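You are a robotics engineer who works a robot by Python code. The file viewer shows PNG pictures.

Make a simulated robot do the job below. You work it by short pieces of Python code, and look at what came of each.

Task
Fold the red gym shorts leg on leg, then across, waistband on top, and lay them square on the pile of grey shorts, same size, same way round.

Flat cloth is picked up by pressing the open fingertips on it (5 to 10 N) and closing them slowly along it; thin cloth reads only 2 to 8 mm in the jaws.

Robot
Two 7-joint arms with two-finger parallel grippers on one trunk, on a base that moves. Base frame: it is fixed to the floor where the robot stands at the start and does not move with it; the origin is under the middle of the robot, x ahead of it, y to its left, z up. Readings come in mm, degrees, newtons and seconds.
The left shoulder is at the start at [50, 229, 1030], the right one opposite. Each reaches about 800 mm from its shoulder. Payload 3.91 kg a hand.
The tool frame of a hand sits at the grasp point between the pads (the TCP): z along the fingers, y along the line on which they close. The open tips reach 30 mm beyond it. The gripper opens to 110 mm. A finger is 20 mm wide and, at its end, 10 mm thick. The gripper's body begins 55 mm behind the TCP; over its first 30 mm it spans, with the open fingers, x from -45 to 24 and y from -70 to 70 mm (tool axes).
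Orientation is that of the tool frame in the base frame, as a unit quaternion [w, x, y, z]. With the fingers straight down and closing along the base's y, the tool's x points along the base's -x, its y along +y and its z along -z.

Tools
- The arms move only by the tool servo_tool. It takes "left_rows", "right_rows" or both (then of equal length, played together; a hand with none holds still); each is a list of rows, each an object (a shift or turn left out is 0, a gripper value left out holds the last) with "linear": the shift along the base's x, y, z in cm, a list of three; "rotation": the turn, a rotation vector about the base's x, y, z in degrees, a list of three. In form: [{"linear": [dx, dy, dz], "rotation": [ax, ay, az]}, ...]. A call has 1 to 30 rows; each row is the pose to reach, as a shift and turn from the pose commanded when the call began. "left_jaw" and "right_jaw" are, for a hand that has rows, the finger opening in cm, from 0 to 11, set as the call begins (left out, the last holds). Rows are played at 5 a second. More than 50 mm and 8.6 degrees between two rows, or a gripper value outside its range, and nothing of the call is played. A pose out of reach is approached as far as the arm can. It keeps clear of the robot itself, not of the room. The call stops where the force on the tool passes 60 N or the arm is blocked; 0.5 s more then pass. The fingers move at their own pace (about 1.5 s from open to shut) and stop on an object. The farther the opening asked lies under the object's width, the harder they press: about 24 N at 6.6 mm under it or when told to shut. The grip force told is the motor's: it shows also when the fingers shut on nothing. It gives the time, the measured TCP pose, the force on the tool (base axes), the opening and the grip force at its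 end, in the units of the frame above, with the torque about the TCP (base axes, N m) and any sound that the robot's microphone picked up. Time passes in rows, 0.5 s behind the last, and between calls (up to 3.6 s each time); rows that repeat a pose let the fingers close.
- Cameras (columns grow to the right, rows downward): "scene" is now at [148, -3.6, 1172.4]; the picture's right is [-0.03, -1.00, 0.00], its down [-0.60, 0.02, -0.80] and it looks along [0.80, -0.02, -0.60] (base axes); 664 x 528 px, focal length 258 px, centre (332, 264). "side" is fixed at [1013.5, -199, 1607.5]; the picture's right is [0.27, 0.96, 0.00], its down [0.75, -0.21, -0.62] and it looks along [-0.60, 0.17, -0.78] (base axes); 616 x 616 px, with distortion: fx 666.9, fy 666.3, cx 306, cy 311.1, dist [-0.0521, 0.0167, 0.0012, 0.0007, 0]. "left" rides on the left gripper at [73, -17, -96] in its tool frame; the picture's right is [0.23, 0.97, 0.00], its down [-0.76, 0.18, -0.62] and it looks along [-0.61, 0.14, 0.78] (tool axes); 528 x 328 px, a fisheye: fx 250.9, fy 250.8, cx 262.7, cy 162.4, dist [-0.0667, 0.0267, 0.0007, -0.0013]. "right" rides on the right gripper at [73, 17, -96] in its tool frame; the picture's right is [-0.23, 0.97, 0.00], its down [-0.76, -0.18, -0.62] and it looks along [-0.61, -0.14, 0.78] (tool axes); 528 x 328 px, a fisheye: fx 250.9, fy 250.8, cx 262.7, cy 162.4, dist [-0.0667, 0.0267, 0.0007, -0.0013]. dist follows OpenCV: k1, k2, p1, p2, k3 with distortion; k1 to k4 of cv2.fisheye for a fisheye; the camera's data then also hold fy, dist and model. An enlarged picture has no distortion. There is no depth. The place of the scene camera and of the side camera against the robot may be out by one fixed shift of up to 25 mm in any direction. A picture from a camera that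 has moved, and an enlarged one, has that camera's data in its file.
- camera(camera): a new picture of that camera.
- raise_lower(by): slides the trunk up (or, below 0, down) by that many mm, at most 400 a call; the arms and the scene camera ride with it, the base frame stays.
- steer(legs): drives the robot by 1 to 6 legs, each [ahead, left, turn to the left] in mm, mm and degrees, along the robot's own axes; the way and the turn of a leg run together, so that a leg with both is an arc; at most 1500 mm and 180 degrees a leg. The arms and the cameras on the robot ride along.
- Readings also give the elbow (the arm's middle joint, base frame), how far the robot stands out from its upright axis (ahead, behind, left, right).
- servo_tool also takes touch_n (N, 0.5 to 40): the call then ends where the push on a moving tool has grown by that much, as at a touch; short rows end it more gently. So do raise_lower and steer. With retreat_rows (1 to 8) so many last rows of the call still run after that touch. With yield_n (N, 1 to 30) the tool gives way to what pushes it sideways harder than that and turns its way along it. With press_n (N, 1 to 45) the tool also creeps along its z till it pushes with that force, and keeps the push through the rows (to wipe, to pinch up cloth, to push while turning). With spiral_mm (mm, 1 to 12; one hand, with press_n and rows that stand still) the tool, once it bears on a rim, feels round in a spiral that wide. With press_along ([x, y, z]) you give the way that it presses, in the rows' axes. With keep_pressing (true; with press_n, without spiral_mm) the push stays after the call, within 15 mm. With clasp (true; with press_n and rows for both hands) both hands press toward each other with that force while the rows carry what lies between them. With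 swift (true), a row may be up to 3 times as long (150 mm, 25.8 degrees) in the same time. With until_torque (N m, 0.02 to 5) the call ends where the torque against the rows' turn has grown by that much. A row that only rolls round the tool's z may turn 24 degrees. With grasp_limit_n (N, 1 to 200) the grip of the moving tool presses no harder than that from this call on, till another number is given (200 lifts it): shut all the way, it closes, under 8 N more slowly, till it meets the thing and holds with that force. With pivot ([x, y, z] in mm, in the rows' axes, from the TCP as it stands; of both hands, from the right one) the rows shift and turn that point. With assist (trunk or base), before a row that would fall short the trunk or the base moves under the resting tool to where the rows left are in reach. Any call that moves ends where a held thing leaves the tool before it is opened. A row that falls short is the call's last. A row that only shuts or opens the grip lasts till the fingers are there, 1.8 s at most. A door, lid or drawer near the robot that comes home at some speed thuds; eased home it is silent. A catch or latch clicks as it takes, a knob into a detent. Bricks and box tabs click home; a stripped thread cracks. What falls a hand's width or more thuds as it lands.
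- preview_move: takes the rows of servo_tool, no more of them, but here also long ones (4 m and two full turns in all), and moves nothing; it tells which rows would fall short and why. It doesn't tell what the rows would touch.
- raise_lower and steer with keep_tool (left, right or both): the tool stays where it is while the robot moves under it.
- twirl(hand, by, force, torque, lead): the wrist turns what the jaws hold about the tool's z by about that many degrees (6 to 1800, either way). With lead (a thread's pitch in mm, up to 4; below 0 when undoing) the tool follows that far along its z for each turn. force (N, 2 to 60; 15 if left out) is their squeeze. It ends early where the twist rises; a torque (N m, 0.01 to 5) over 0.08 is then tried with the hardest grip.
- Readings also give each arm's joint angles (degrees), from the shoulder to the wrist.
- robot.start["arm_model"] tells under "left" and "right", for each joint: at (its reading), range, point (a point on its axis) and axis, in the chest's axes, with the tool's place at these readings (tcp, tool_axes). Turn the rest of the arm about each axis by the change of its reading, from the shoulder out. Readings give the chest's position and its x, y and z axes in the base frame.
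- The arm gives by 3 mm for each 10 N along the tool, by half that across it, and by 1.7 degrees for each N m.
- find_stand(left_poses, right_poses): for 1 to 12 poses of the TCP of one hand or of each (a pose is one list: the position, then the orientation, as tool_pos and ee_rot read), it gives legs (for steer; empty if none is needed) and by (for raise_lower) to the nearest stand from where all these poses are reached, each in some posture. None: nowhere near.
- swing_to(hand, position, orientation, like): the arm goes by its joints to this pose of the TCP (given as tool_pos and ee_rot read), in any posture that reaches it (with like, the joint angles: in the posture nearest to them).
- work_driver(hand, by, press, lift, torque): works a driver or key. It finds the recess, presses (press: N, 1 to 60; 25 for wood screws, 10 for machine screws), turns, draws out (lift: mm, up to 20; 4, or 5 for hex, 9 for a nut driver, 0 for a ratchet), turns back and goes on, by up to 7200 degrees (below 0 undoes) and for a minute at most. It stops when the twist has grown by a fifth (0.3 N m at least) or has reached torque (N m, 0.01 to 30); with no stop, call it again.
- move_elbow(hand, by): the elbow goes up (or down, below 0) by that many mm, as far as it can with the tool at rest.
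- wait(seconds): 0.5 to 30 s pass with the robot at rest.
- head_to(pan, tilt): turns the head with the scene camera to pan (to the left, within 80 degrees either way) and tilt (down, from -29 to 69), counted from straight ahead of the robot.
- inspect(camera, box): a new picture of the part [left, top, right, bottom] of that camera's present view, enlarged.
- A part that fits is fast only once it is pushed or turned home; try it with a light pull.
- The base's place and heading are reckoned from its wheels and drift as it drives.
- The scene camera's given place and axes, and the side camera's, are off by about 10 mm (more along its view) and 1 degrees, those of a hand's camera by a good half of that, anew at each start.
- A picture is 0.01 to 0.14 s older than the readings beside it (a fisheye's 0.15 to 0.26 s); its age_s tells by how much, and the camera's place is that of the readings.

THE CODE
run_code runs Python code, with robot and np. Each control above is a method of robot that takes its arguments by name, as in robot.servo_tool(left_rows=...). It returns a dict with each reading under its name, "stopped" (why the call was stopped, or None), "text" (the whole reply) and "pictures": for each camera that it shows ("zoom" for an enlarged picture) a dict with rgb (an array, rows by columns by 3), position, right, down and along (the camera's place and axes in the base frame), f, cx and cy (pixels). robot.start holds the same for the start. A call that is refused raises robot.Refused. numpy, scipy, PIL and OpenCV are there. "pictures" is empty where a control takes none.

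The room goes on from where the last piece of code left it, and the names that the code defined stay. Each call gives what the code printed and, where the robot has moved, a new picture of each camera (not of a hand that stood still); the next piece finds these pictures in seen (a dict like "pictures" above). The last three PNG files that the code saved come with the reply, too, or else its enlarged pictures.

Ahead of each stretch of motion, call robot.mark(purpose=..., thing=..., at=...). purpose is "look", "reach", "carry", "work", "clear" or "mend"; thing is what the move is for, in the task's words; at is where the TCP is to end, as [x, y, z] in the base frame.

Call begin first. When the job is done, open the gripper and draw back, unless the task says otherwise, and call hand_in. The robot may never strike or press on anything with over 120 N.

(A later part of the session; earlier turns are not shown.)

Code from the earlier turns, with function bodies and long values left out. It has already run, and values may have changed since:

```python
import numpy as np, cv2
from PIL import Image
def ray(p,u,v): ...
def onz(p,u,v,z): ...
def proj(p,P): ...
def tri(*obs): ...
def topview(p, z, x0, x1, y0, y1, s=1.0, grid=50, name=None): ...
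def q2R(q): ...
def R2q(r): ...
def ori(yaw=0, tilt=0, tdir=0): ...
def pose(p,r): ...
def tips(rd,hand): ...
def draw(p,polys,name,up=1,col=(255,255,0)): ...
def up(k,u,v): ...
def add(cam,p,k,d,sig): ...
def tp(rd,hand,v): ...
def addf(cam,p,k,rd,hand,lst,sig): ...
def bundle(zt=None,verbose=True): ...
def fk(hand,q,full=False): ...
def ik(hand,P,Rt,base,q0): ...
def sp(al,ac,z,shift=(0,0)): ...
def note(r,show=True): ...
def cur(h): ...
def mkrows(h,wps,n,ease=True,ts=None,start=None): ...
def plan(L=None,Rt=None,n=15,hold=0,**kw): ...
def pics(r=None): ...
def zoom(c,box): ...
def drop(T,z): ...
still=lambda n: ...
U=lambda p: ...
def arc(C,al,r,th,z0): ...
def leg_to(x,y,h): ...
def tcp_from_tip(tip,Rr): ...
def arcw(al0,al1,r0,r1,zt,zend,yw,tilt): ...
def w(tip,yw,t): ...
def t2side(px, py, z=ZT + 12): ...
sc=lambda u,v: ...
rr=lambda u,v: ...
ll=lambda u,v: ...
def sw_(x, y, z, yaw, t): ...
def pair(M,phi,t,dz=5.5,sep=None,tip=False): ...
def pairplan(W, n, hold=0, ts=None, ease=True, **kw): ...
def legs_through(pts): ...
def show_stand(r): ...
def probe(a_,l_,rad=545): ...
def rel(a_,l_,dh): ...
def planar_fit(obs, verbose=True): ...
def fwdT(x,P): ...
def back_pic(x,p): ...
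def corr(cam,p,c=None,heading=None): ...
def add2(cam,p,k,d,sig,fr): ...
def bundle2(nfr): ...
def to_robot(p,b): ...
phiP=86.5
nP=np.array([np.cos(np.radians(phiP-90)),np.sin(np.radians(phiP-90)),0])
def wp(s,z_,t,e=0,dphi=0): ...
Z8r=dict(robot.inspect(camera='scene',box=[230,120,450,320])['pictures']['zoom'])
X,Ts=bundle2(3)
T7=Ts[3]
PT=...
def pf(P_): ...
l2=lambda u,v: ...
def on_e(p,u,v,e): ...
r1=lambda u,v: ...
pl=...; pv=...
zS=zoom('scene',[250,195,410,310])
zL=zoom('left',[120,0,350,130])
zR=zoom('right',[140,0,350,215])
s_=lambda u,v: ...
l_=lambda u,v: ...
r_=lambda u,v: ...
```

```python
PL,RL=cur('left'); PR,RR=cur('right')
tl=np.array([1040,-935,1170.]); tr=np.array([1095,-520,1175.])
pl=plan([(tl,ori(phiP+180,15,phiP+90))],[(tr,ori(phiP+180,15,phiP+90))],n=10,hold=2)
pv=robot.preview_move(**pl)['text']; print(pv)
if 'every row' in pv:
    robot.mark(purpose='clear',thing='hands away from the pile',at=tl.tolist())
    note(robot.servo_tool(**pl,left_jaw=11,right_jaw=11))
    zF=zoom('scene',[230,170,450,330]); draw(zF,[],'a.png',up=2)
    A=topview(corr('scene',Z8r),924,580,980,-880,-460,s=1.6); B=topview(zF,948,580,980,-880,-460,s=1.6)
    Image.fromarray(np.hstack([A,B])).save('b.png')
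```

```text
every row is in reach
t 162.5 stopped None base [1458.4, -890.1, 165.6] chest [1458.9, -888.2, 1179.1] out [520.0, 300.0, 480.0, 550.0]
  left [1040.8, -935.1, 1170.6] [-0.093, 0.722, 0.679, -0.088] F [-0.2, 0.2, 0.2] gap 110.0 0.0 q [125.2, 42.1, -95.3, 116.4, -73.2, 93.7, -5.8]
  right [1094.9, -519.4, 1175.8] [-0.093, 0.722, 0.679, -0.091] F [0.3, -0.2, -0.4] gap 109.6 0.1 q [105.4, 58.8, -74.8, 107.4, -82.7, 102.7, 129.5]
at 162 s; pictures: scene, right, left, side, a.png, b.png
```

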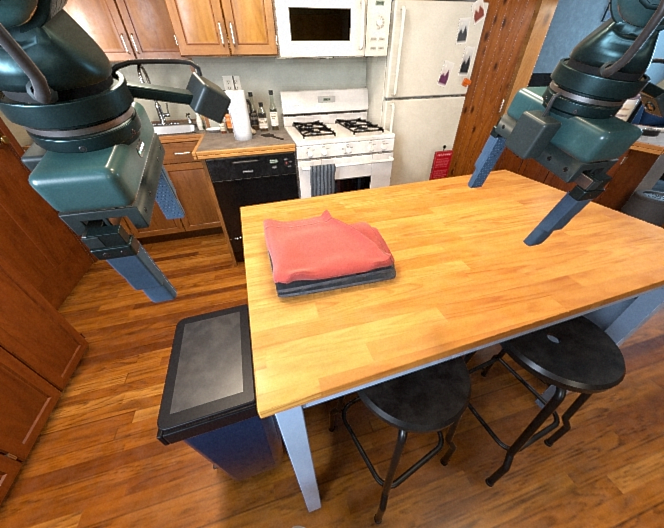

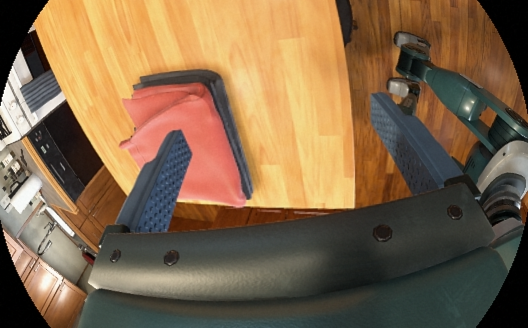

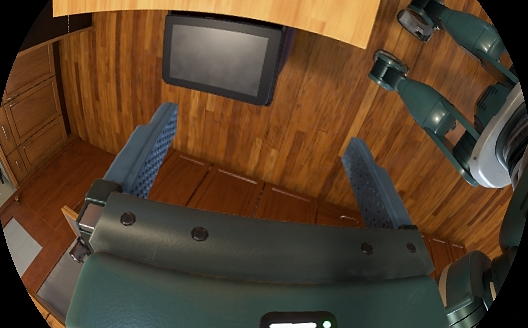

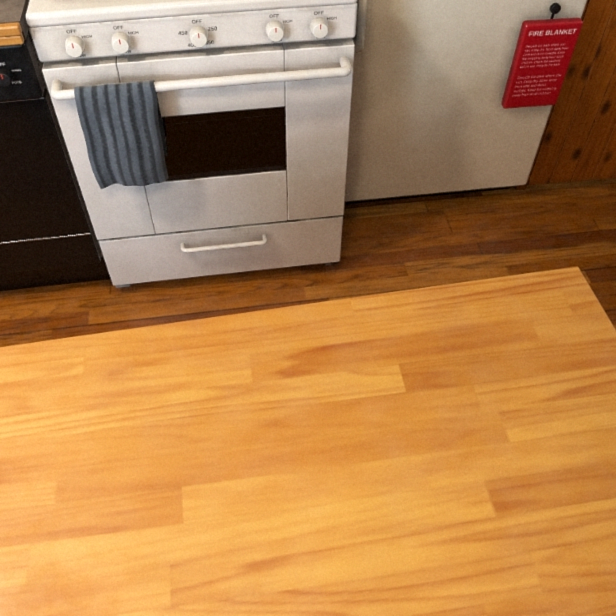

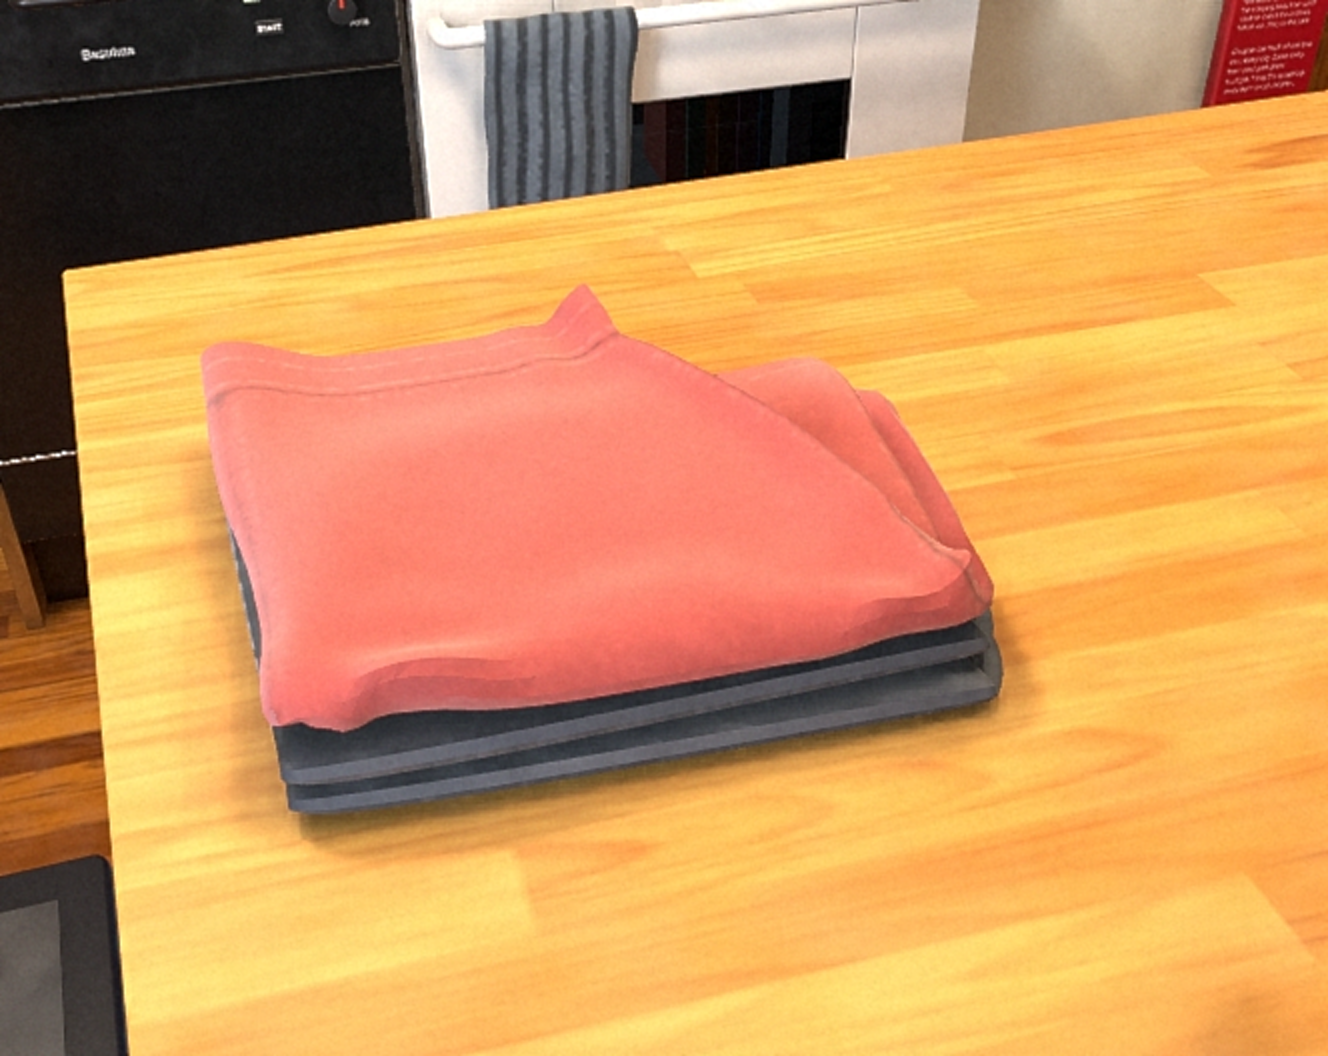

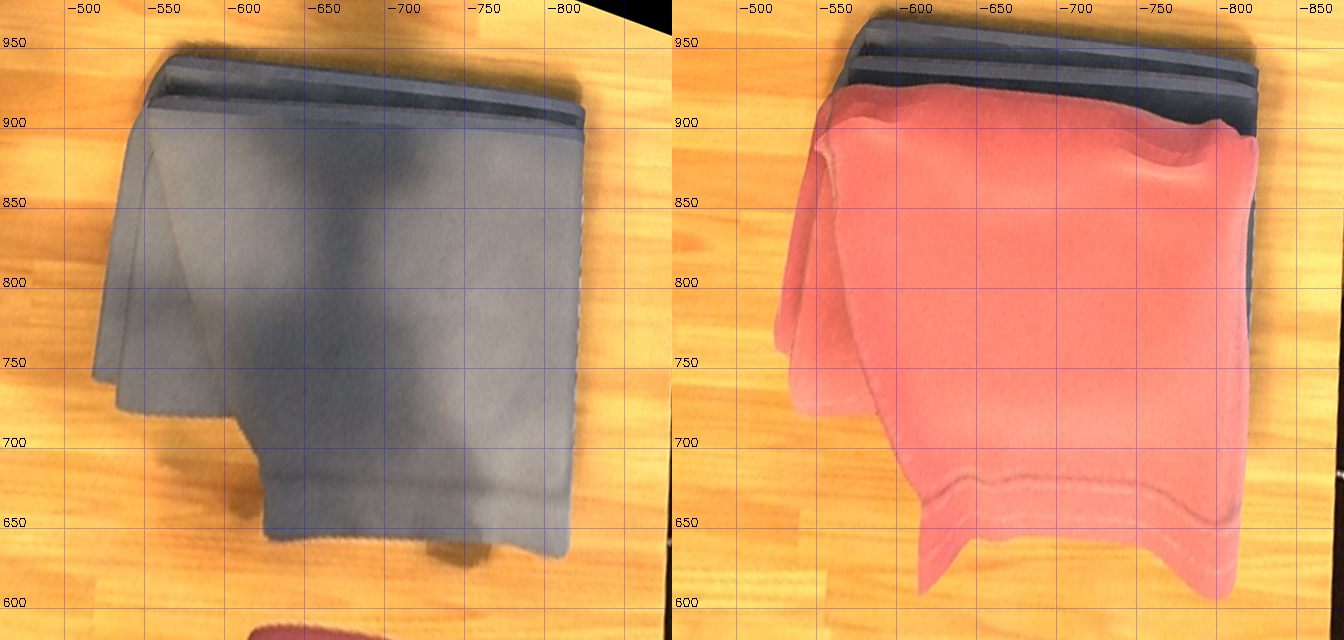

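Request:
hand_in()

```text
Handed in.
```

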